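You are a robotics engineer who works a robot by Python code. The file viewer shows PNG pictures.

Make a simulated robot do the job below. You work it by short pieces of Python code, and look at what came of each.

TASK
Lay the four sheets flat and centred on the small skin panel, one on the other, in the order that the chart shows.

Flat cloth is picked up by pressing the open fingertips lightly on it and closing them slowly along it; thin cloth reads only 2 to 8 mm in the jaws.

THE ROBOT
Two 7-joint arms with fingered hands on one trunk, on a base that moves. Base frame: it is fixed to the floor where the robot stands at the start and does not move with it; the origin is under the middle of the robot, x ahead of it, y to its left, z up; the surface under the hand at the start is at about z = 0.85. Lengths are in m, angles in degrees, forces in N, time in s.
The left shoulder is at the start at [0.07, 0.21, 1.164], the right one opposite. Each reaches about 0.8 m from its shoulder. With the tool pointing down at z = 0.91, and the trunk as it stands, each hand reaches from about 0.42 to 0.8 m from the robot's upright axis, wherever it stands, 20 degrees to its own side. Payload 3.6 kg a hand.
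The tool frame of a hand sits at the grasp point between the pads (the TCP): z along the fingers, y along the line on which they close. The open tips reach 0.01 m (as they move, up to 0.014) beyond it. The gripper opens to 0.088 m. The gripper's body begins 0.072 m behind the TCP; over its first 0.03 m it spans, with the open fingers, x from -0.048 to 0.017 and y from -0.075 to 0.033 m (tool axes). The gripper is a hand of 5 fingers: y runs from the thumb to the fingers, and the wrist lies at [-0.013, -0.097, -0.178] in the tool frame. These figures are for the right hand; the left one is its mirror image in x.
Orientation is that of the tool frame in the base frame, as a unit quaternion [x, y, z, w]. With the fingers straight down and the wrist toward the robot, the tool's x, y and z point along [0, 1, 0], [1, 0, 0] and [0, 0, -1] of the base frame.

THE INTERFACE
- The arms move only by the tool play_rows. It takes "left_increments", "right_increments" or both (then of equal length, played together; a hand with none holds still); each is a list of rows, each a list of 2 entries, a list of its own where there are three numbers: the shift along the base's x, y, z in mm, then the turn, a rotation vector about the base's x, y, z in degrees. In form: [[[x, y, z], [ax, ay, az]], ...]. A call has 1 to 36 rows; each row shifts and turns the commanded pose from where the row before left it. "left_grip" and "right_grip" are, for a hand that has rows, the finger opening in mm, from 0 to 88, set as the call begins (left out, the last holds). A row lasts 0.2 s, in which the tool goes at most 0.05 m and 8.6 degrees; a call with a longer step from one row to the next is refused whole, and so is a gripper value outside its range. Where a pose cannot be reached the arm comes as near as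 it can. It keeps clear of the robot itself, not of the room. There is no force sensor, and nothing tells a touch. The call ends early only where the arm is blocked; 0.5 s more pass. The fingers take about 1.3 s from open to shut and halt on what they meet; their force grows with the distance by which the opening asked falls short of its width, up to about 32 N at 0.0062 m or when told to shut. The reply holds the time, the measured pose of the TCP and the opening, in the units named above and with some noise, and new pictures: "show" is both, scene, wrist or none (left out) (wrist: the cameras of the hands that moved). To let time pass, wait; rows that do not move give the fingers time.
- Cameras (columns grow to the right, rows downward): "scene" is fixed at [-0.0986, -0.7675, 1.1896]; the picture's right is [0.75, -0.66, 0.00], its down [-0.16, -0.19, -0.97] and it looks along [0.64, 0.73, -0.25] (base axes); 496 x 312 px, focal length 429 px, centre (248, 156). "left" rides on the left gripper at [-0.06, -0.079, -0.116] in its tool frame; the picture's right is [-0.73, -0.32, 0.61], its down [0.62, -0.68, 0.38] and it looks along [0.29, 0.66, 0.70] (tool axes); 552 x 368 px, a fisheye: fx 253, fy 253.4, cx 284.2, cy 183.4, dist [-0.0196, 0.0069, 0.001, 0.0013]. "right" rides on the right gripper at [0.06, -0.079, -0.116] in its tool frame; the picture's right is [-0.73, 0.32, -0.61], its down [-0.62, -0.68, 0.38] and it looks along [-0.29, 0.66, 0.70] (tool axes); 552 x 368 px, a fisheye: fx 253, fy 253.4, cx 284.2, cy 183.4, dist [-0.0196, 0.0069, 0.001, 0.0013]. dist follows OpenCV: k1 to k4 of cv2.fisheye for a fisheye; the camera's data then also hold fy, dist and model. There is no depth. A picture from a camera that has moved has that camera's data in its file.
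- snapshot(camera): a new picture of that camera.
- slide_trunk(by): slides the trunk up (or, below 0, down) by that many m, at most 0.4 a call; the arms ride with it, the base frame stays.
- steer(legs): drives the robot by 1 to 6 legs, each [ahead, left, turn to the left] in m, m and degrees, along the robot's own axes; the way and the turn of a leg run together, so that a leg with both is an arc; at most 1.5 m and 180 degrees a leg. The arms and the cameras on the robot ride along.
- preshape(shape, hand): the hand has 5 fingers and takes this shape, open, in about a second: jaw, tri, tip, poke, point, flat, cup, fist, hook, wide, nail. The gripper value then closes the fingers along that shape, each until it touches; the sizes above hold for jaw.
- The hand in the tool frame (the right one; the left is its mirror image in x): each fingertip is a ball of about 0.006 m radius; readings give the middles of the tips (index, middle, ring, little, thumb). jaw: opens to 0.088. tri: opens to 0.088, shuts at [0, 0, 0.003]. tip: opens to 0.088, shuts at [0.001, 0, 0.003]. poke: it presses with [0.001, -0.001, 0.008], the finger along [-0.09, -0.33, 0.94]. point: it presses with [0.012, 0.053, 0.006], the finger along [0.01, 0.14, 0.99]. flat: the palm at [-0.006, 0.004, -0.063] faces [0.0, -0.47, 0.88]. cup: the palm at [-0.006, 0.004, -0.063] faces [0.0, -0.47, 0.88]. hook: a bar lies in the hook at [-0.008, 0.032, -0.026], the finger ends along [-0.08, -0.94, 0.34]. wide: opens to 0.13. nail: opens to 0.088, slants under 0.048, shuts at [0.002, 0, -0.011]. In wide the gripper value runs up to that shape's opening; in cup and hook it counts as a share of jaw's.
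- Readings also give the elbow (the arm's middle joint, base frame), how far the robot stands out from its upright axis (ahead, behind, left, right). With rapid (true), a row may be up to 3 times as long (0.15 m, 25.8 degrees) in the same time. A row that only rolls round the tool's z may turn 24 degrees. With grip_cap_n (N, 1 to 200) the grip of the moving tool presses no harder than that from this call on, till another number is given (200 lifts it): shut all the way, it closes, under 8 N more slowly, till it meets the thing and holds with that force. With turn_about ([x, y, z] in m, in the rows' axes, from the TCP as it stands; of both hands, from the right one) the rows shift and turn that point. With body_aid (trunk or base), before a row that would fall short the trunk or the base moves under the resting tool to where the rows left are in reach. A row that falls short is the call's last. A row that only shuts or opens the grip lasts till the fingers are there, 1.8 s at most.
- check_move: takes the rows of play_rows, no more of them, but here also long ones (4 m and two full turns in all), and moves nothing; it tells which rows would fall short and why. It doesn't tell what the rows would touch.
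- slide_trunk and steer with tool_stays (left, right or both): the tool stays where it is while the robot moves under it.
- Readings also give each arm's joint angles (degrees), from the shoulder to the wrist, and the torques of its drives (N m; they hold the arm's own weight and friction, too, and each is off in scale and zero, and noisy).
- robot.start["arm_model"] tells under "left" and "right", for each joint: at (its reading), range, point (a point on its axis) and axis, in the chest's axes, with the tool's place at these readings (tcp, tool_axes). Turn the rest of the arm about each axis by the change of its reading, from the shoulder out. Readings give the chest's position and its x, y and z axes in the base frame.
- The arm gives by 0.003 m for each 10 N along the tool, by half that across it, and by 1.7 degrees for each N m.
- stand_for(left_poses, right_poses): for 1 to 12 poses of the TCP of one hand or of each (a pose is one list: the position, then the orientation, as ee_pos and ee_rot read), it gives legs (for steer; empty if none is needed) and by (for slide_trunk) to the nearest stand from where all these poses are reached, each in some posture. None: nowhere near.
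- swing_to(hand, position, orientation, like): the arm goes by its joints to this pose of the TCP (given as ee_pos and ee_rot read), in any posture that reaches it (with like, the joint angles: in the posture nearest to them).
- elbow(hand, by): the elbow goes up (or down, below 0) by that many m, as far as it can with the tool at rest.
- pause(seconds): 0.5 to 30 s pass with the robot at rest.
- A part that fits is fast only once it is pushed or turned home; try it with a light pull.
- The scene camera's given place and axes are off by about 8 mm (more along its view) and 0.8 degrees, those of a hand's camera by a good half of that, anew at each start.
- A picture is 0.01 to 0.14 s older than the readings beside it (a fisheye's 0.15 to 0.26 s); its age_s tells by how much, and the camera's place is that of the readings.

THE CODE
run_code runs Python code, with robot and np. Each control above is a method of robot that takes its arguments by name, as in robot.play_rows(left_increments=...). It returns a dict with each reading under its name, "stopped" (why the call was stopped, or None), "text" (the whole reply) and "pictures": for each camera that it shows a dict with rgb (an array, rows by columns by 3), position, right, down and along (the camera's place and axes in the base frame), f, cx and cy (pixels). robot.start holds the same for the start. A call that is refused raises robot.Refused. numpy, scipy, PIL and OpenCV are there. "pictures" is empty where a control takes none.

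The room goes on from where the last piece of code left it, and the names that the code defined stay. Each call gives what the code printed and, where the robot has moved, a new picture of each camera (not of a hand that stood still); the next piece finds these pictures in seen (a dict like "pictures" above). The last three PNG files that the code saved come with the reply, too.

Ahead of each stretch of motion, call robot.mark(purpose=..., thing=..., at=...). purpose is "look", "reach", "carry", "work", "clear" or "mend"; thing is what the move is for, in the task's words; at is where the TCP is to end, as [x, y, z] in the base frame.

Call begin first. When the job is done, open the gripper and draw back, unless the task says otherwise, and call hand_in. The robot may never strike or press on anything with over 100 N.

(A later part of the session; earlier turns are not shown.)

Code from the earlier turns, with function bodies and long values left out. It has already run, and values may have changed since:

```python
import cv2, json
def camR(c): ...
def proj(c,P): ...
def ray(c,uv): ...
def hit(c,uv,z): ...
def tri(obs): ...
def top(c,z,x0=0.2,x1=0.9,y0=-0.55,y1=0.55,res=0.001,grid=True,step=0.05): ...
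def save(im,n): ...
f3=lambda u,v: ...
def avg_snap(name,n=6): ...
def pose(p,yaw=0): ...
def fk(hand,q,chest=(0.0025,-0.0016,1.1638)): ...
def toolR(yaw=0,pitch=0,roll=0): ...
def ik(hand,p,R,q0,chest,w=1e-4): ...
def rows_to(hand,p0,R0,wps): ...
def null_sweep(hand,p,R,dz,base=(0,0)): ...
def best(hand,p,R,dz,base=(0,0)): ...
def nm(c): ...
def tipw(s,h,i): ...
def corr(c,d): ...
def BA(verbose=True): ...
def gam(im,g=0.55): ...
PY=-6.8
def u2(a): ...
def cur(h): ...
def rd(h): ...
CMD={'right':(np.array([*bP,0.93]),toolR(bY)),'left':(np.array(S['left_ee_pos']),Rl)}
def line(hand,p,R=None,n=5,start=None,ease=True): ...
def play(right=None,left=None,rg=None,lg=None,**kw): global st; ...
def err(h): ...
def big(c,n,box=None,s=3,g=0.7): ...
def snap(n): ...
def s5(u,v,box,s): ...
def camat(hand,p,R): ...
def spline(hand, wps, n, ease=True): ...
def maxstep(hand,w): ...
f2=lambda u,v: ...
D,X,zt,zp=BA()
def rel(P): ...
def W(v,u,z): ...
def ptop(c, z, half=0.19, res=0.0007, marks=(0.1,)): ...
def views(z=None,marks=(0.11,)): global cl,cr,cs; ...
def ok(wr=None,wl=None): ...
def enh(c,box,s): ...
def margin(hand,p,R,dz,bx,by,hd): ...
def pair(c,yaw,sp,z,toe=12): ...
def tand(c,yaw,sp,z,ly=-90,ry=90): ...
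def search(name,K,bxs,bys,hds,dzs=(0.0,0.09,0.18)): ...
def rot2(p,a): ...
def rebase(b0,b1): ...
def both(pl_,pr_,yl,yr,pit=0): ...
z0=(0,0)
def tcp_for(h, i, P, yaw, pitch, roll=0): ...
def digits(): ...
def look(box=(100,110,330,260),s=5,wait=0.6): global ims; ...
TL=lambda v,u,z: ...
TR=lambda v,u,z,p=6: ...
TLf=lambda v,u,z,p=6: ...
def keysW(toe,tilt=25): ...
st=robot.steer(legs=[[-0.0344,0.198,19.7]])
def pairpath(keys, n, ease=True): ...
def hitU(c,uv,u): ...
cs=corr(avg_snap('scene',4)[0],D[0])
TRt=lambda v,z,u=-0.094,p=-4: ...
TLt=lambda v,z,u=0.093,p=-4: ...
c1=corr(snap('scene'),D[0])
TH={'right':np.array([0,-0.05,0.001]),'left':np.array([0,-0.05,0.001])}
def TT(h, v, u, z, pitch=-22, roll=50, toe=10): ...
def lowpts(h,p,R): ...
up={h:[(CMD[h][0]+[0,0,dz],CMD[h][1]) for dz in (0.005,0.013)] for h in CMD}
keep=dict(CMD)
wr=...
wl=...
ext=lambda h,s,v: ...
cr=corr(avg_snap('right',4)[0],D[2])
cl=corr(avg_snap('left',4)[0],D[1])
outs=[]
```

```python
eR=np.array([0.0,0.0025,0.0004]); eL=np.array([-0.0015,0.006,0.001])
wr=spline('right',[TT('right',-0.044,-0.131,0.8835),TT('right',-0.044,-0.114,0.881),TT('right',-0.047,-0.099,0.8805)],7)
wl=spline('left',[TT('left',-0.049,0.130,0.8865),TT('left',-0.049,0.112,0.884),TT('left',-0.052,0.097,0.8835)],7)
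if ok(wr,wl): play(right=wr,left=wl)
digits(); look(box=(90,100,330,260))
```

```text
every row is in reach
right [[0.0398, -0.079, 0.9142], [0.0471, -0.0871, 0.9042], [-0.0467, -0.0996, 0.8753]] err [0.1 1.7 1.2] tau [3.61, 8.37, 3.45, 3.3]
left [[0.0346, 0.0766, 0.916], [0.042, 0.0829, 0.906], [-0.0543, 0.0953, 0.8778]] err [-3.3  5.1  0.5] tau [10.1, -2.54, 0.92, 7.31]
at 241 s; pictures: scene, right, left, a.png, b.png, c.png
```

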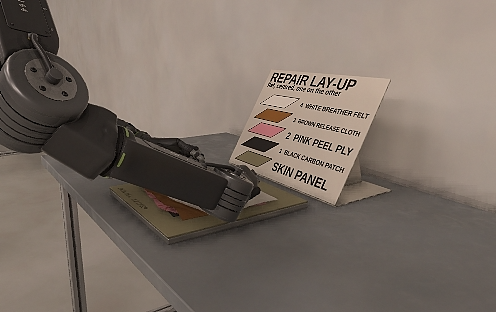

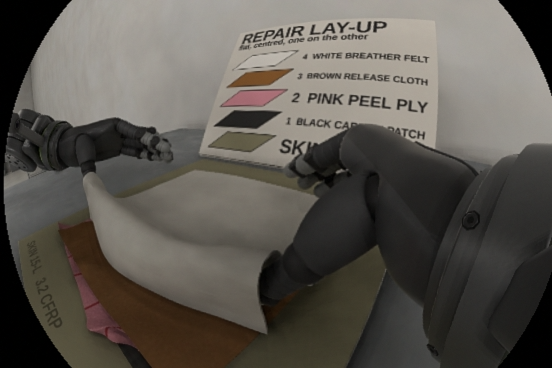

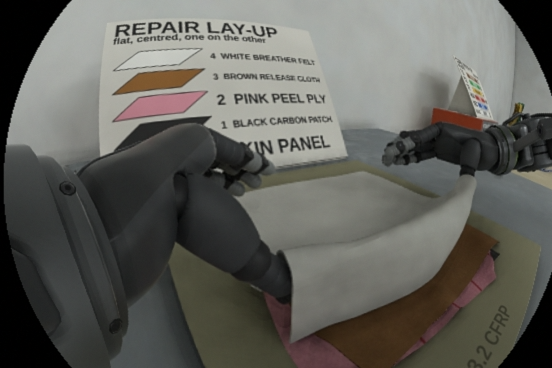

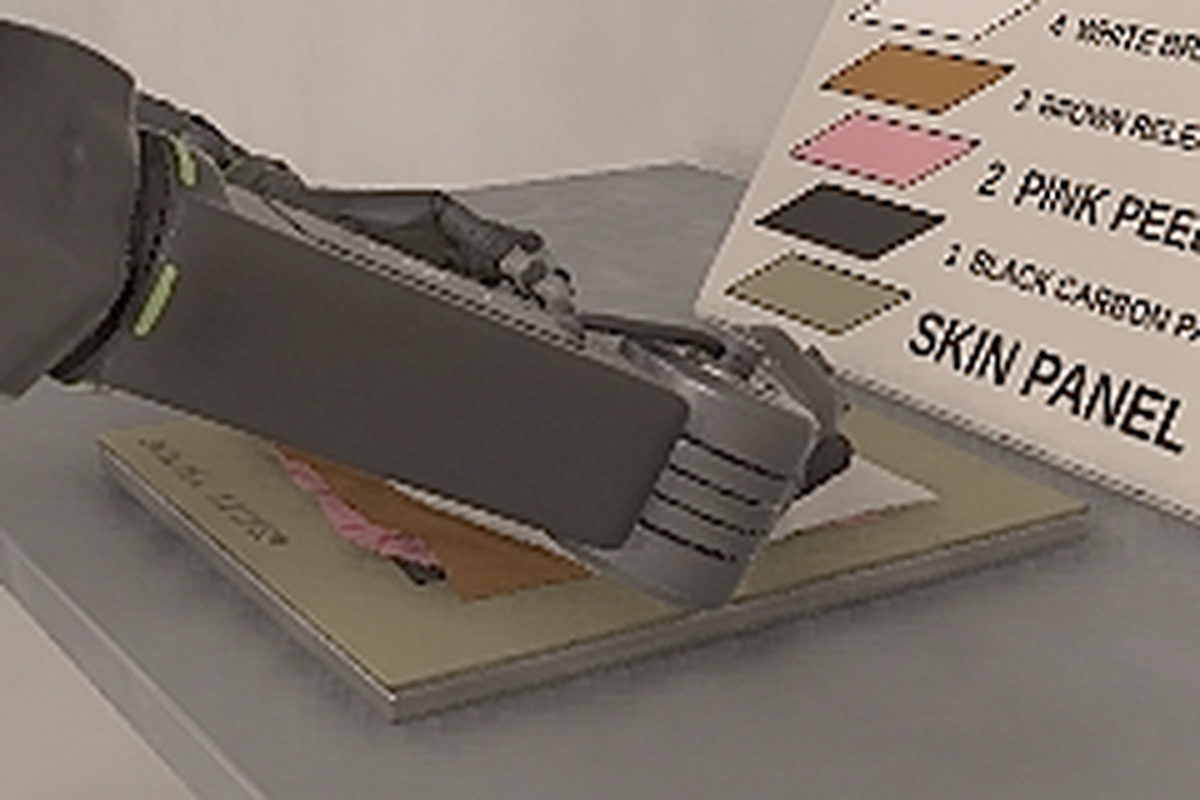

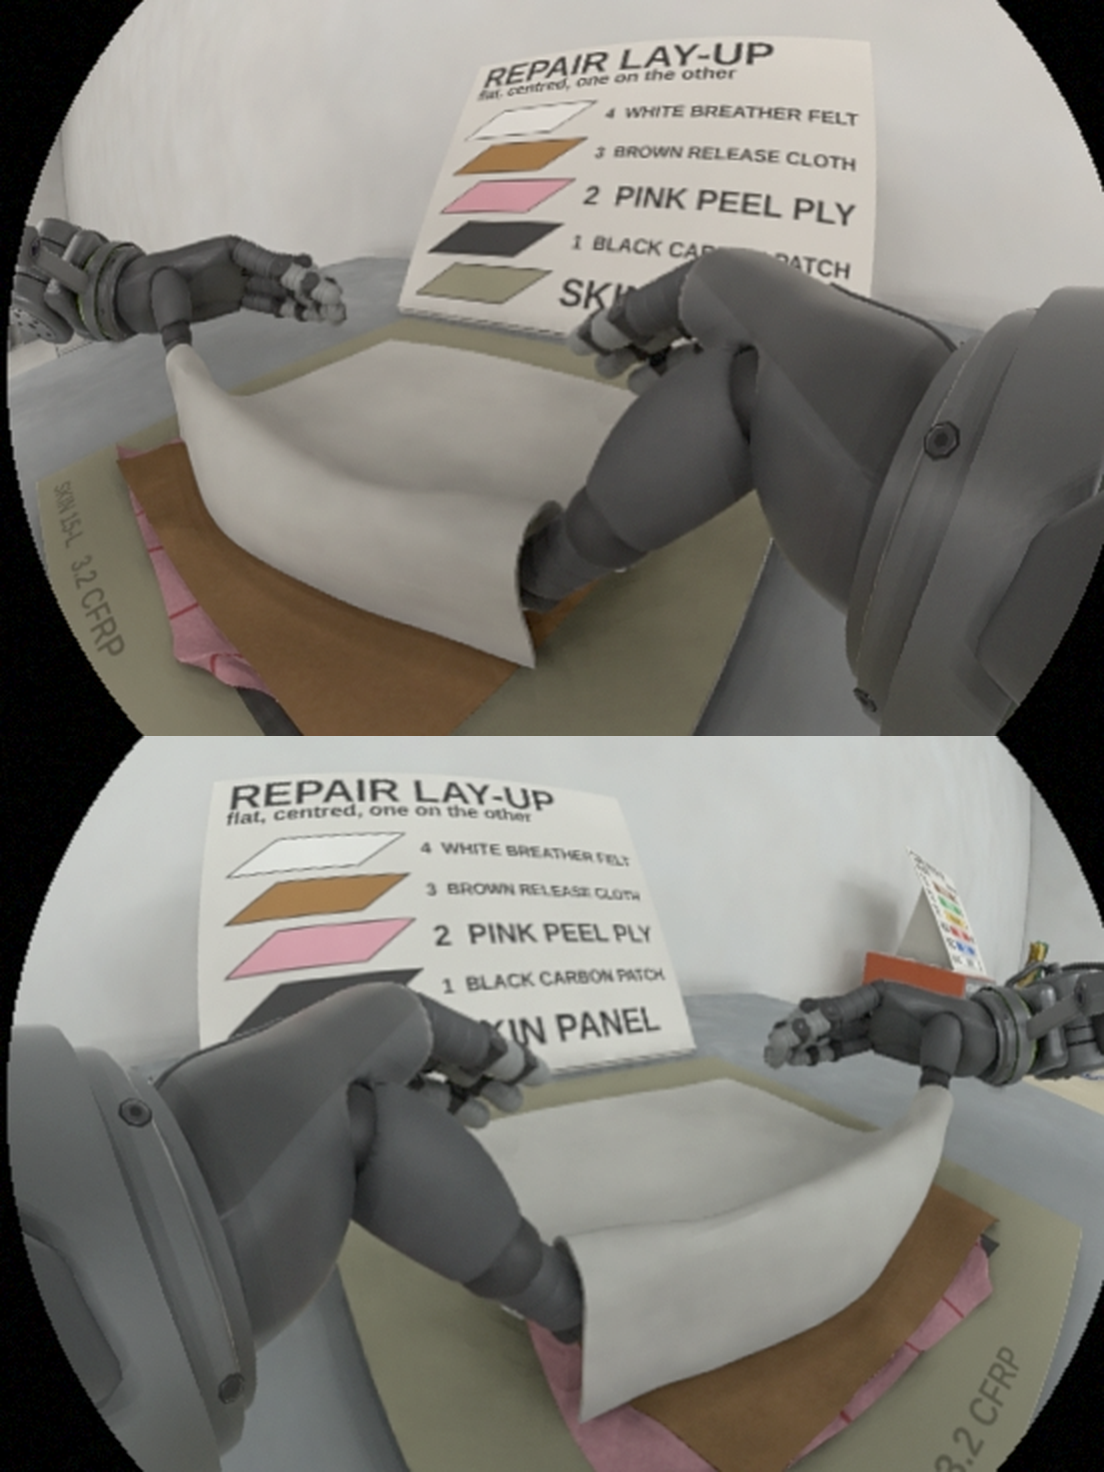

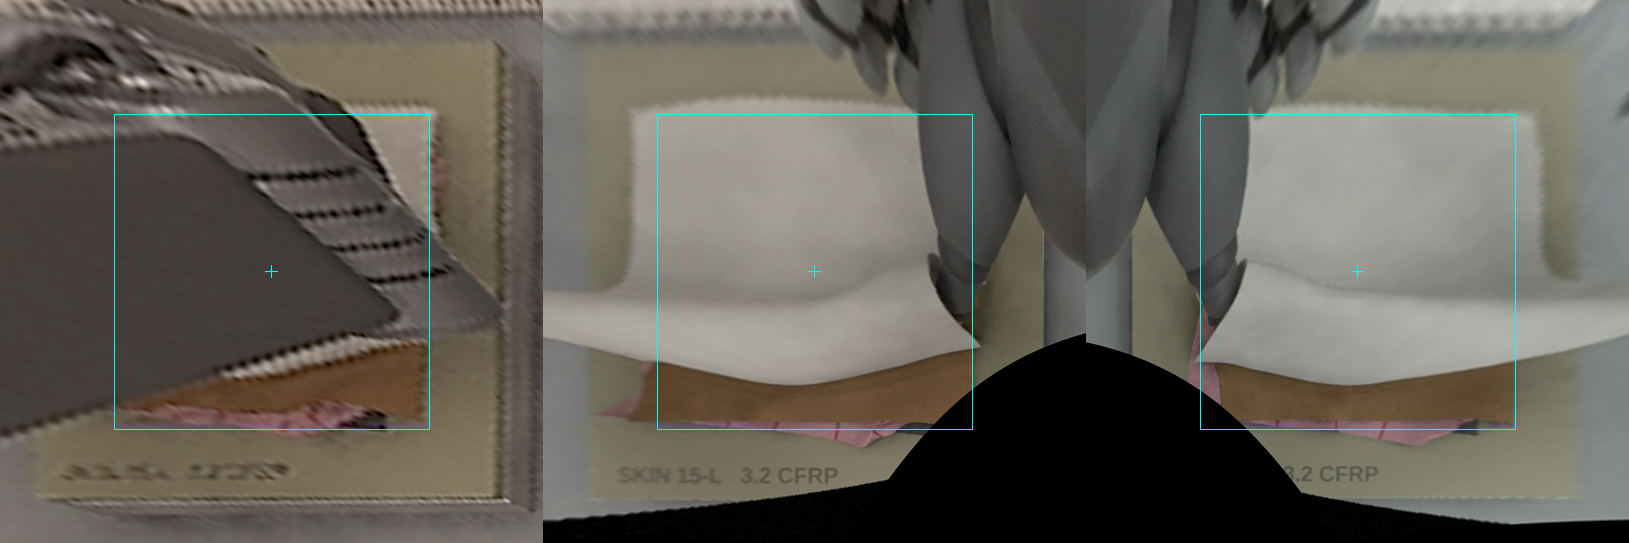

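```python
wr=spline('right',[TT('right',-0.056,-0.096,0.888),TT('right',-0.078,-0.096,0.891)],6)
wl=spline('left',[TT('left',-0.060,0.096,0.891),TT('left',-0.080,0.096,0.894)],6)
if ok(wr,wl): play(right=wr,left=wl)
digits(); look(box=(90,100,330,260))
```

```text
every row is in reach
right [[0.0077, -0.0747, 0.9228], [0.0151, -0.0828, 0.9128], [-0.0788, -0.0953, 0.8839]] err [-0.8  3.1 -0.7] tau [1.96, 8.9, 3.62, 3.71]
left [[0.0077, 0.0763, 0.9277], [0.0151, 0.0826, 0.9177], [-0.0812, 0.0951, 0.8895]] err [-2.1  5.7  1.7] tau [7.82, -2.19, 1.02, 7.31]
at 243 s; pictures: scene, right, left, a.png, b.png, c.png
```

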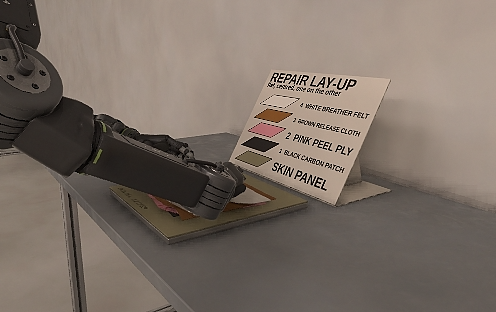

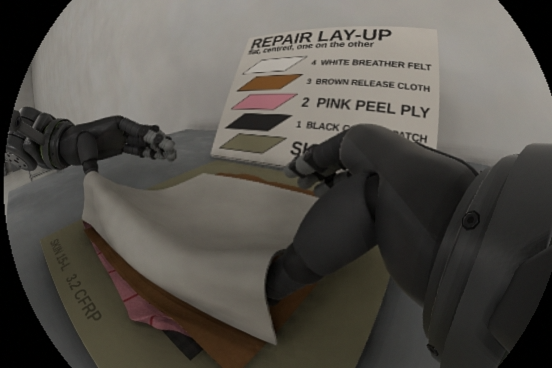

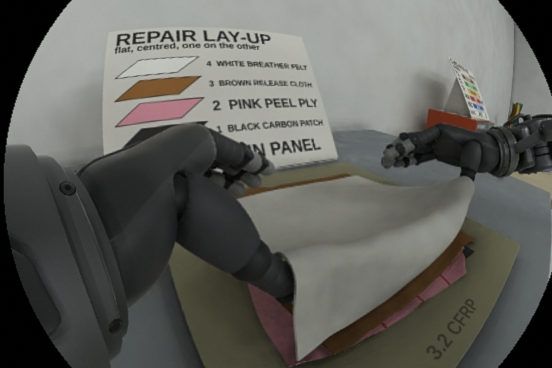

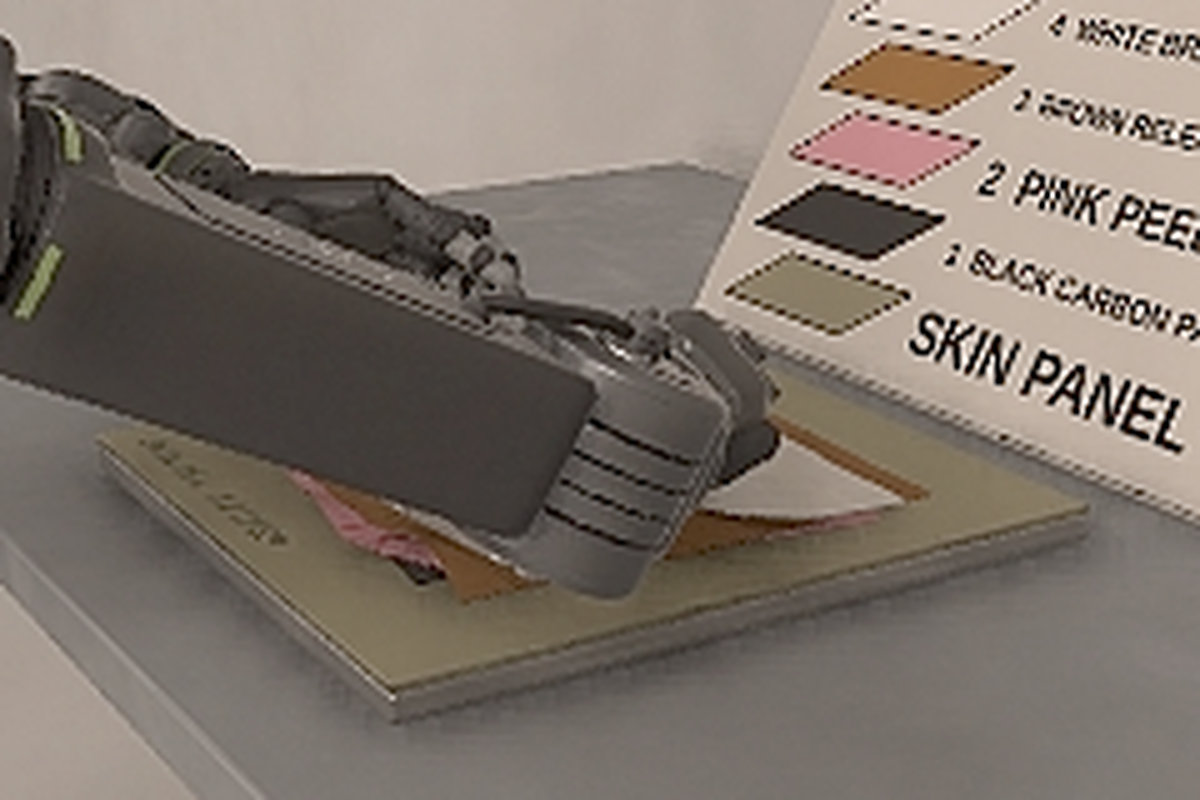

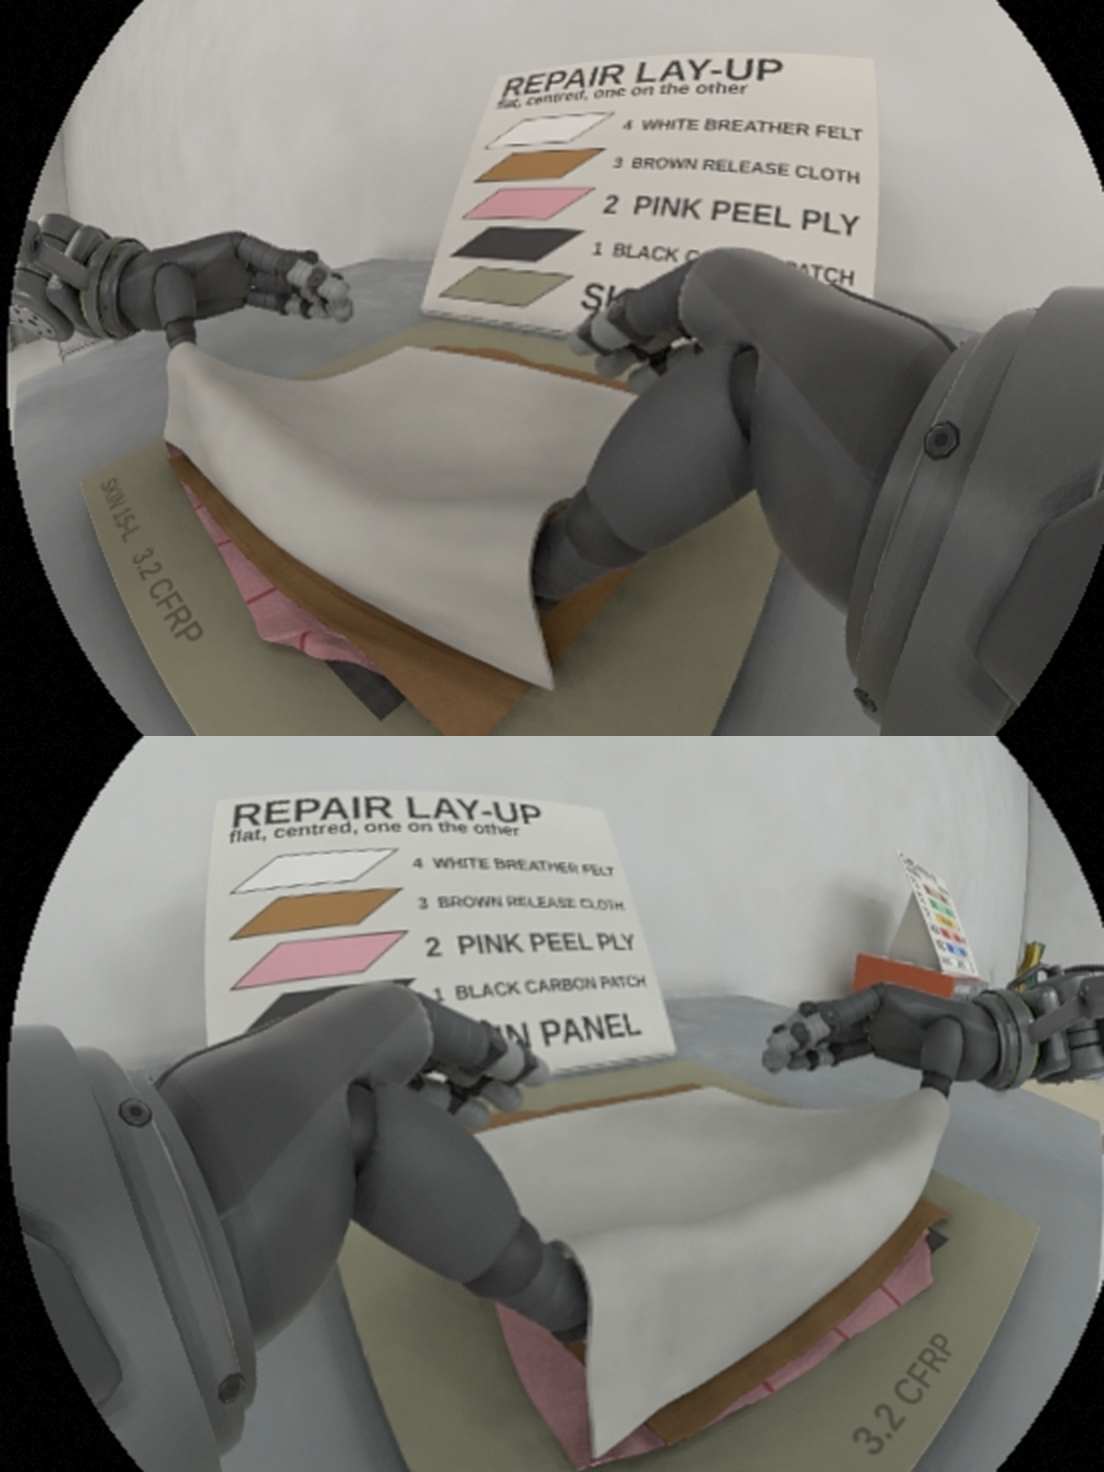

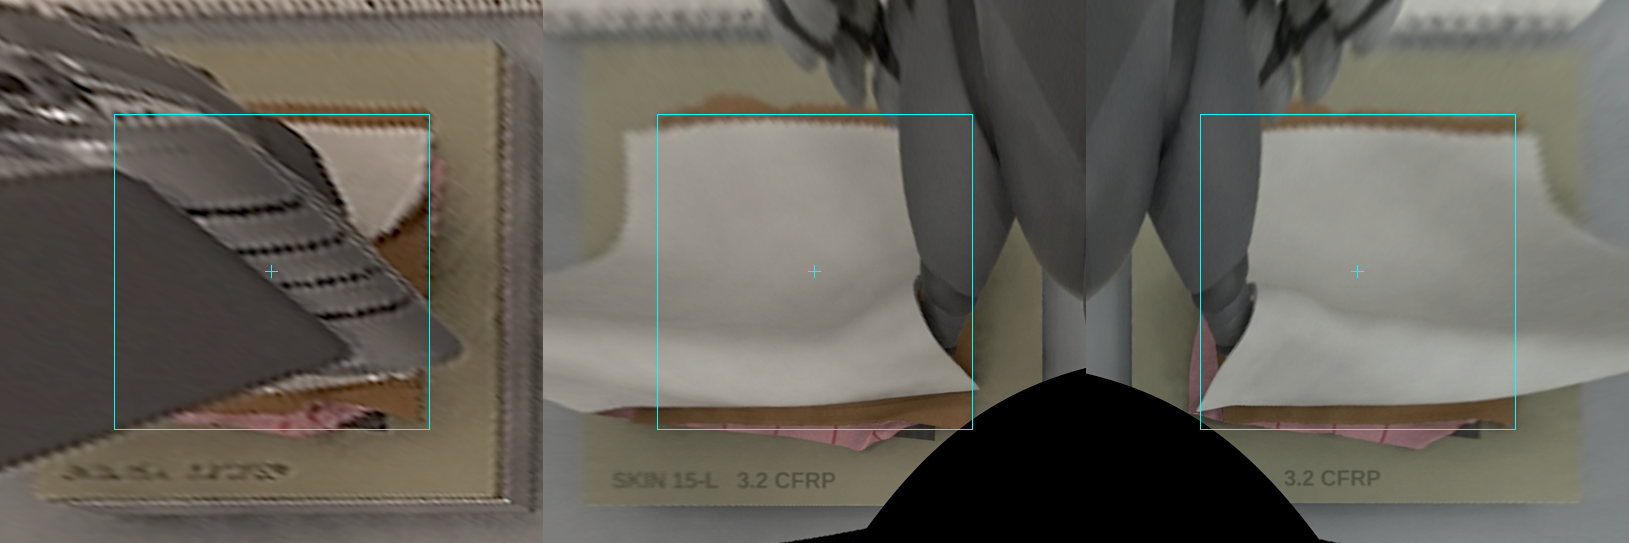

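```python
FO={'right':np.array([0.005,0.049,0.002]),'left':np.array([-0.005,0.049,0.002])}
def TF(h,v,u,z,yaw,pitch=6,roll=0):
    # lowest point of the index tip at (v,u,z); hand fully open
    R=toolR(yaw,pitch,roll); return (np.array(W(v,u,z))+[0,0,0.006]-R@FO[h]-(eR if h=='right' else eL),yaw,pitch,roll)
for yaw in (-7,5,20,35):
    print('R',yaw,[round(margin('right',*(lambda k:(k[0],toolR(*k[1:])))(TF('right',v,u,0.87,yaw)),0.18,0,0.199,-0.8)[0]) for v,u in((-0.085,0),(-0.115,0),(-0.115,0.08),(-0.115,-0.08))])
for yaw in (-40,-55,-70,-85,-97):
    print('L',yaw,[round(margin('left',*(lambda k:(k[0],toolR(*k[1:])))(TF('left',v,u,0.87,yaw)),0.18,0,0.199,-0.8)[0]) for v,u in((0.03,0),(0.075,0),(0.075,-0.07),(0.075,0.07))])
print(st['right_fingertips'],st['left_fingertips'])
cr=corr(avg_snap('right',3)[0],D[2]); cl=corr(avg_snap('left',3)[0],D[1])
print('R corner',[rel(hitU(cr,s5(553,689,z0,2),u)) for u in(-0.118,-0.122)],'L corner',[rel(hitU(cl,s5(595,722,z0,2),u)) for u in(0.116,0.12)])
print('R corner tri',tri([(cr,s5(553,689,z0,2)),(cl,s5(928,467,z0,2))])[0], 'L', rel(tri([(cl,s5(595,722,z0,2)),(cr,s5(165,441,z0,2))])[0]))
```

```text
R -7 [12, 10, -2, 14]
R 5 [16, 13, 8, 16]
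R 20 [18, 15, 15, 20]
R 35 [22, 18, 17, 25]
L -40 [14, 10, -99, 24]
L -55 [17, 11, -99, 25]
L -70 [16, 8, -99, 24]
L -85 [13, -99, -99, 18]
L -97 [5, -99, -99, -99]
[[0.0055, 0.047, 0.0032], [-0.0092, 0.0486, 0.0035], [-0.0234, 0.05, 0.0004], [-0.035, 0.0468, -0.0155], [0.0002, -0.0499, 0.0013]] [[-0.0047, 0.0483, 0.0025], [0.009, 0.0504, 0.0043], [0.0234, 0.051, 0.0001], [0.0364, 0.0482, -0.0162], [-0.0006, -0.0502, 0.0006]]
R corner [array([-0.0855, -0.118 ,  0.873 ]), array([-0.091 , -0.122 ,  0.8842])] L corner [array([-0.1012,  0.116 ,  0.8743]), array([-0.1057,  0.12  ,  0.8859])]
R corner tri [ 0.32284725 -0.13216295  0.86513172] L [-0.104   0.1182  0.8804]
at 243 s; pictures: none, as the robot has not moved
```

```python
wr=spline('right',[TT('right',-0.090,-0.096,0.8905),TT('right',-0.089,-0.097,0.884),TT('right',-0.078,-0.099,0.8815),TT('right',-0.074,-0.115,0.882),TT('right',-0.074,-0.146,0.888)],12)
wl=spline('left',[TT('left',-0.081,0.096,0.8925),TT('left',-0.080,0.097,0.8875),TT('left',-0.072,0.099,0.885),TT('left',-0.069,0.115,0.885),TT('left',-0.069,0.146,0.891)],12)
# keep both in step: the left hand waits for the right one's extra sweep
wl=[CMD['left']]*2+spline('left',[TT('left',-0.080,0.097,0.8875),TT('left',-0.072,0.099,0.885),TT('left',-0.069,0.115,0.885),TT('left',-0.069,0.146,0.891)],10)
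for a,b in zip(wr,wl): print(rel(a[0]+a[1]@TH['right']+eR),rel(b[0]+b[1]@TH['left']+eL))
if ok(wr,wl): play(right=wr,left=wl)
digits(); look(box=(90,100,330,260))
```

```text
[-0.0834 -0.0958  0.891 ] [-0.08   0.096  0.894]
[-0.0887 -0.0959  0.8908] [-0.08   0.096  0.894]
[-0.0898 -0.0962  0.8883] [-0.08    0.0965  0.8899]
[-0.0864 -0.0975  0.8828] [-0.079   0.0974  0.8866]
[-0.0779 -0.0991  0.8815] [-0.0719  0.099   0.885 ]
[-0.0755 -0.1066  0.8817] [-0.0697  0.1053  0.885 ]
[-0.0739 -0.1161  0.8821] [-0.069  0.115  0.885]
[-0.0731 -0.1242  0.8829] [-0.0685  0.1232  0.8855]
[-0.0729 -0.1315  0.8843] [-0.0683  0.1309  0.8868]
[-0.0731 -0.1378  0.8857] [-0.0684  0.1375  0.8885]
[-0.0735 -0.1426  0.887 ] [-0.0687  0.1426  0.8899]
[-0.074 -0.146  0.888] [-0.069  0.146  0.891]
every row is in reach
right [[0.0113, -0.1246, 0.92], [0.0186, -0.1327, 0.91], [-0.0752, -0.145, 0.881]] err [-1.2  3.4 -0.5] tau [2.95, 9.88, 3.66, 2.71]
left [[0.0183, 0.1267, 0.9233], [0.0257, 0.1331, 0.9133], [-0.0706, 0.1455, 0.8851]] err [-2.4  6.1  0.3] tau [9.33, 0.66, 1.24, 7.13]
at 245 s; pictures: scene, right, left, a.png, b.png, c.png
```

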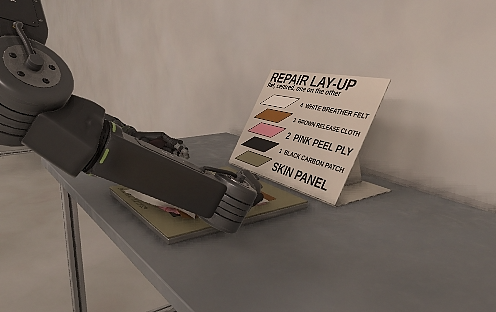

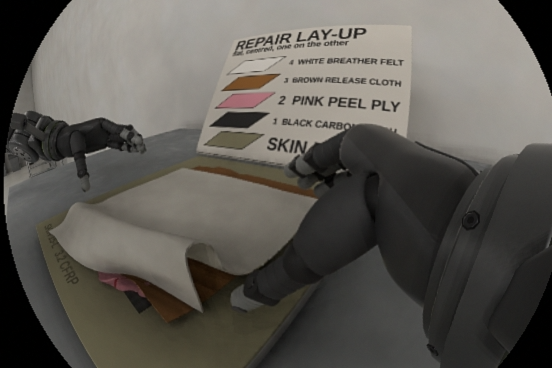

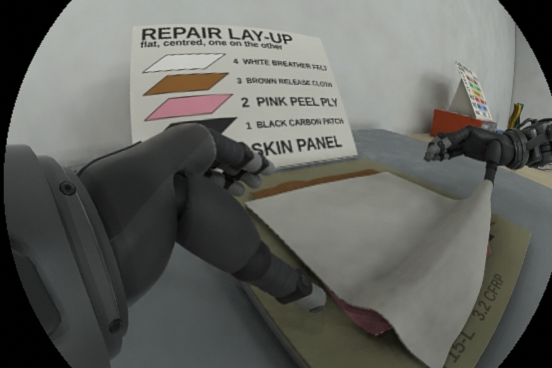

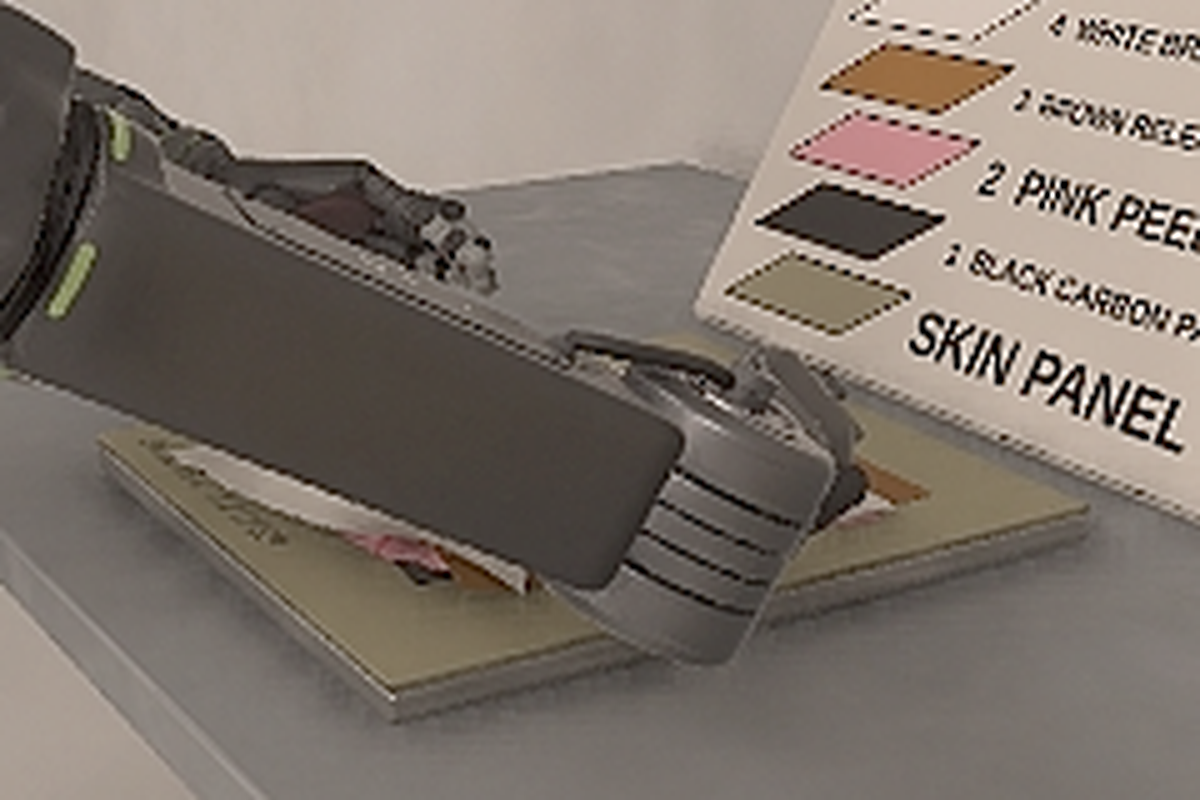

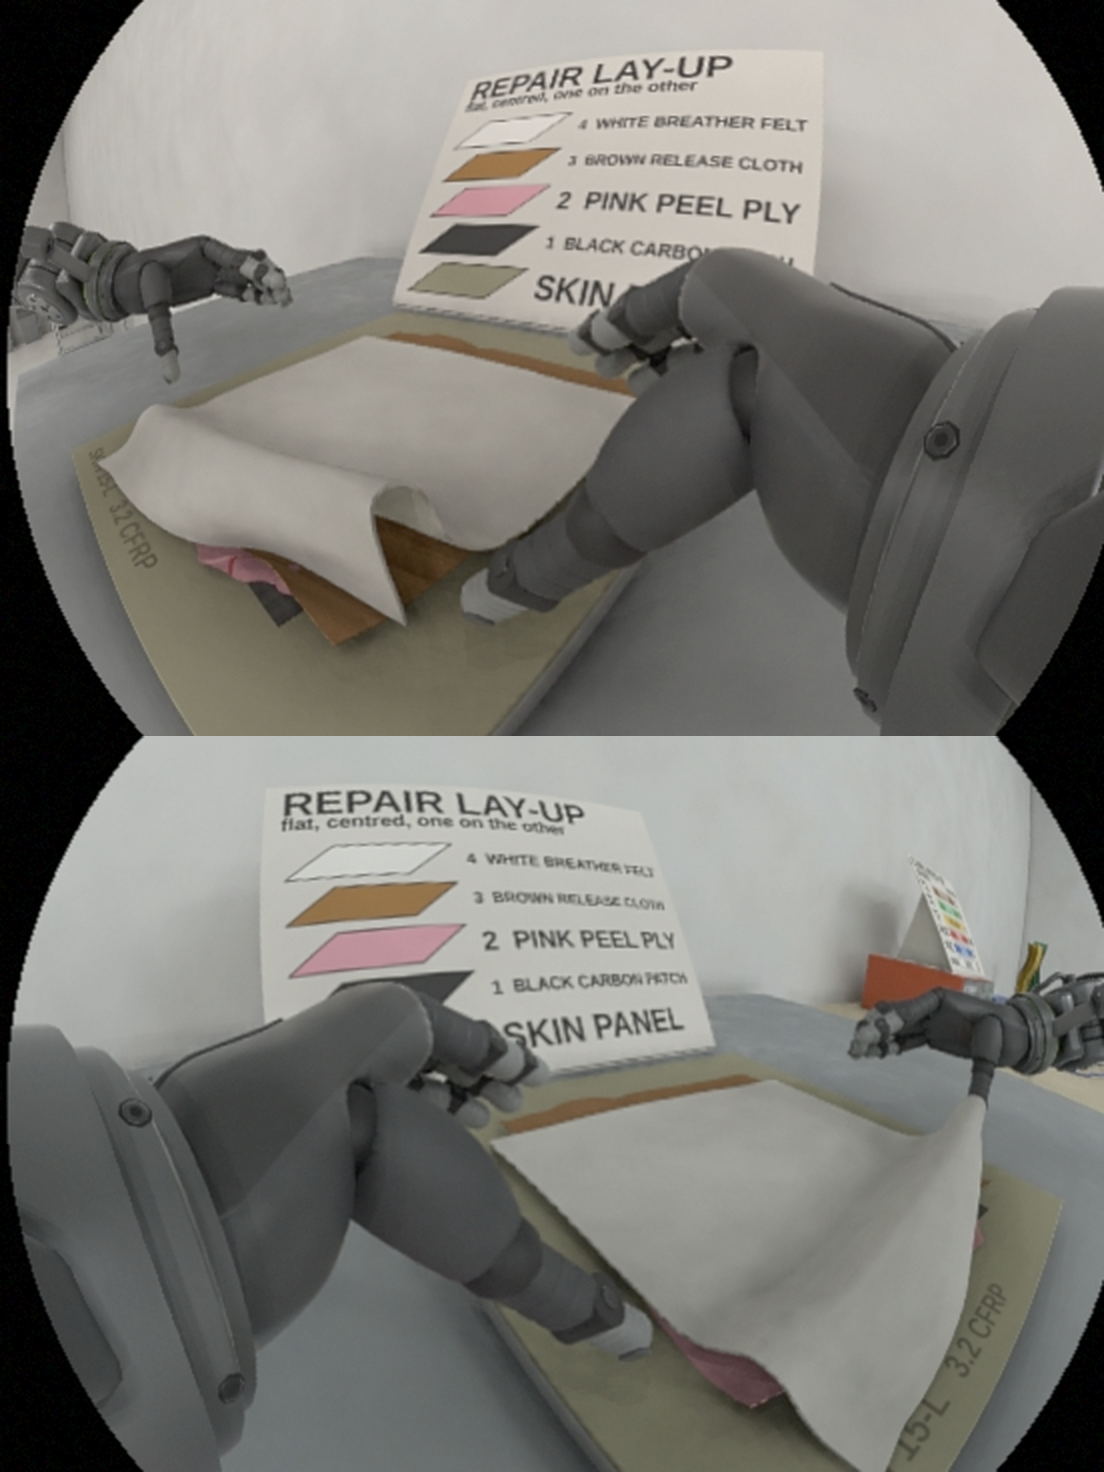

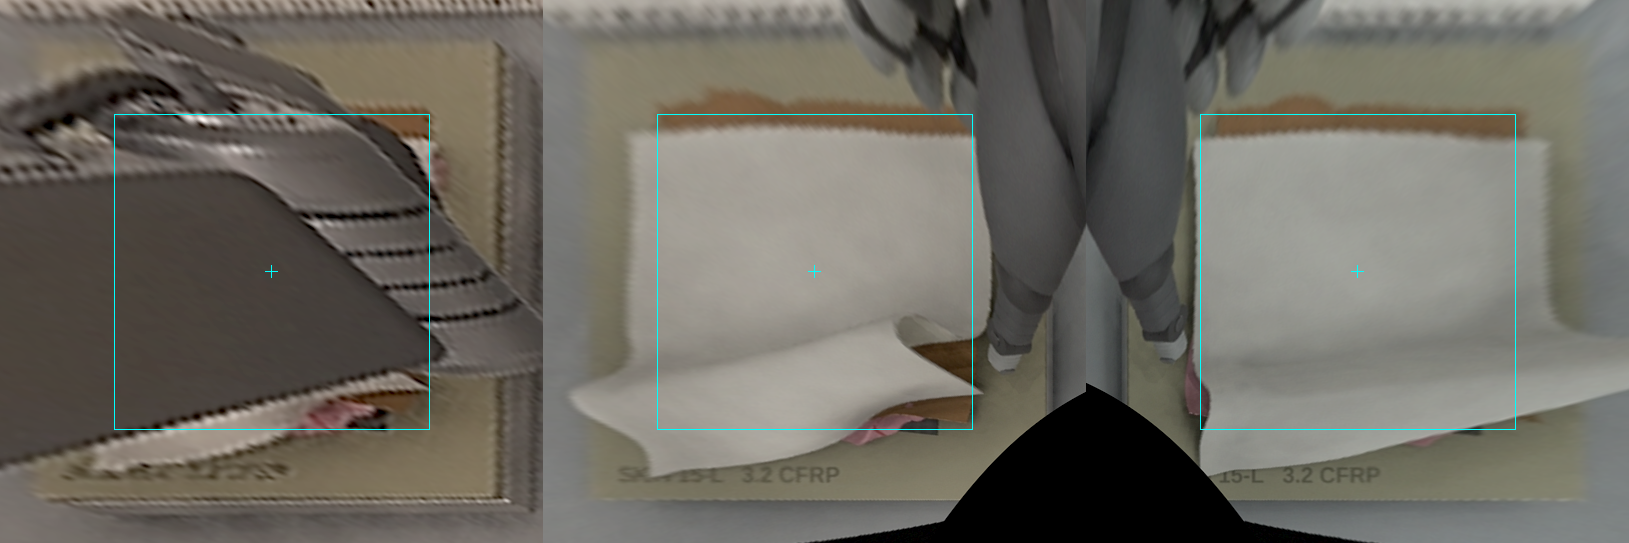

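```python
FO={h:np.array(st[h+'_fingertips'][0]) for h in CMD}
IR=lambda v,u,z:TF('right',v,u,z,PY+4,8,-7)
IL=lambda v,u,z:TF('left',v,u,z,PY-6,8,7)
robot.mark(purpose='mend',thing='white breather felt',at=[float(x) for x in IR(0.106,-0.115,0.868)[0]])
wr=spline('right',[TF('right',0.045,-0.132,0.925,PY+8,-10,27),TF('right',0.075,-0.122,0.902,PY+5,3,3),IR(0.079,-0.116,0.880)],12)
wl=spline('left',[TF('left',0.048,0.132,0.925,PY-8,-10,-27),TF('left',0.077,0.118,0.902,PY-7,3,-3),IL(0.080,0.111,0.880)],12)
print(maxstep('right',wr),maxstep('left',wl))
for a,b in zip(wr,wl): print(rel(a[0]+a[1]@TH['right']+eR),rel(b[0]+b[1]@TH['left']+eL),min(v[2] for v in lowpts('right',*a).values()))
ok(wr+[(lambda k:(k[0],toolR(*k[1:])))(IR(0.108,-0.116,0.868))],wl+[(lambda k:(k[0],toolR(*k[1:])))(IL(0.108,0.111,0.868))])
```

```text
(np.float64(9.6), np.float64(7.4)) (np.float64(10.0), np.float64(7.3))
[-0.0713 -0.1475  0.892 ] [-0.0667  0.1468  0.8944] 0.896
[-0.0673 -0.1492  0.8973] [-0.0633  0.1478  0.899 ] 0.907
[-0.0622 -0.1508  0.9034] [-0.0589  0.1488  0.9042] 0.918
[-0.0562 -0.1516  0.9091] [-0.0536  0.1495  0.9091] 0.92
[-0.0494 -0.1512  0.9133] [-0.0476  0.1502  0.9129] 0.921
[-0.0417 -0.149   0.9156] [-0.0402  0.1492  0.9151] 0.92
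[-0.0334 -0.145   0.9165] [-0.0316  0.1451  0.916 ] 0.917
[-0.0261 -0.1404  0.9162] [-0.0243  0.1398  0.9156] 0.913
[-0.0213 -0.1364  0.9151] [-0.02    0.135   0.9145] 0.909
[-0.0185 -0.133   0.9117] [-0.0179  0.1312  0.911 ] 0.902
[-0.0169 -0.13    0.9064] [-0.0166  0.1279  0.9058] 0.893
[-0.0161 -0.1279  0.9023] [-0.0161  0.1256  0.9017] 0.887
every row is in reach
at 245 s; pictures: scene
```

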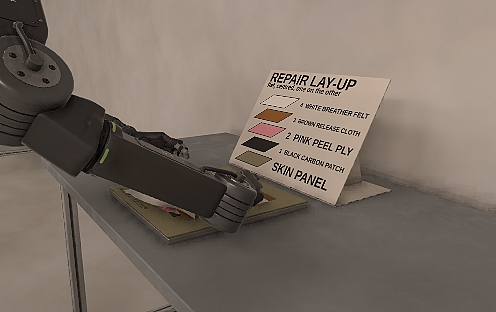

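```python
play(right=wr,left=wl)
digits(); look()
save(np.hstack([ptop(c,0.8675,marks=(0.12,)) for c in (cs,cr,cl)]),'c.png')
```

```text
right [[0.0797, -0.1161, 0.8805], [0.0826, -0.1306, 0.8818], [-0.0153, -0.1282, 0.8963]] err [0.7 2.1 0.8] tau [8.47, 6.0, 4.77, 2.13]
left [[0.0792, 0.1115, 0.8812], [0.0826, 0.125, 0.8808], [-0.0173, 0.1242, 0.8968]] err [-2.4  6.   2. ] tau [15.94, -5.92, 2.33, 4.37]
at 249 s; pictures: scene, right, left, a.png, b.png, c.png
```

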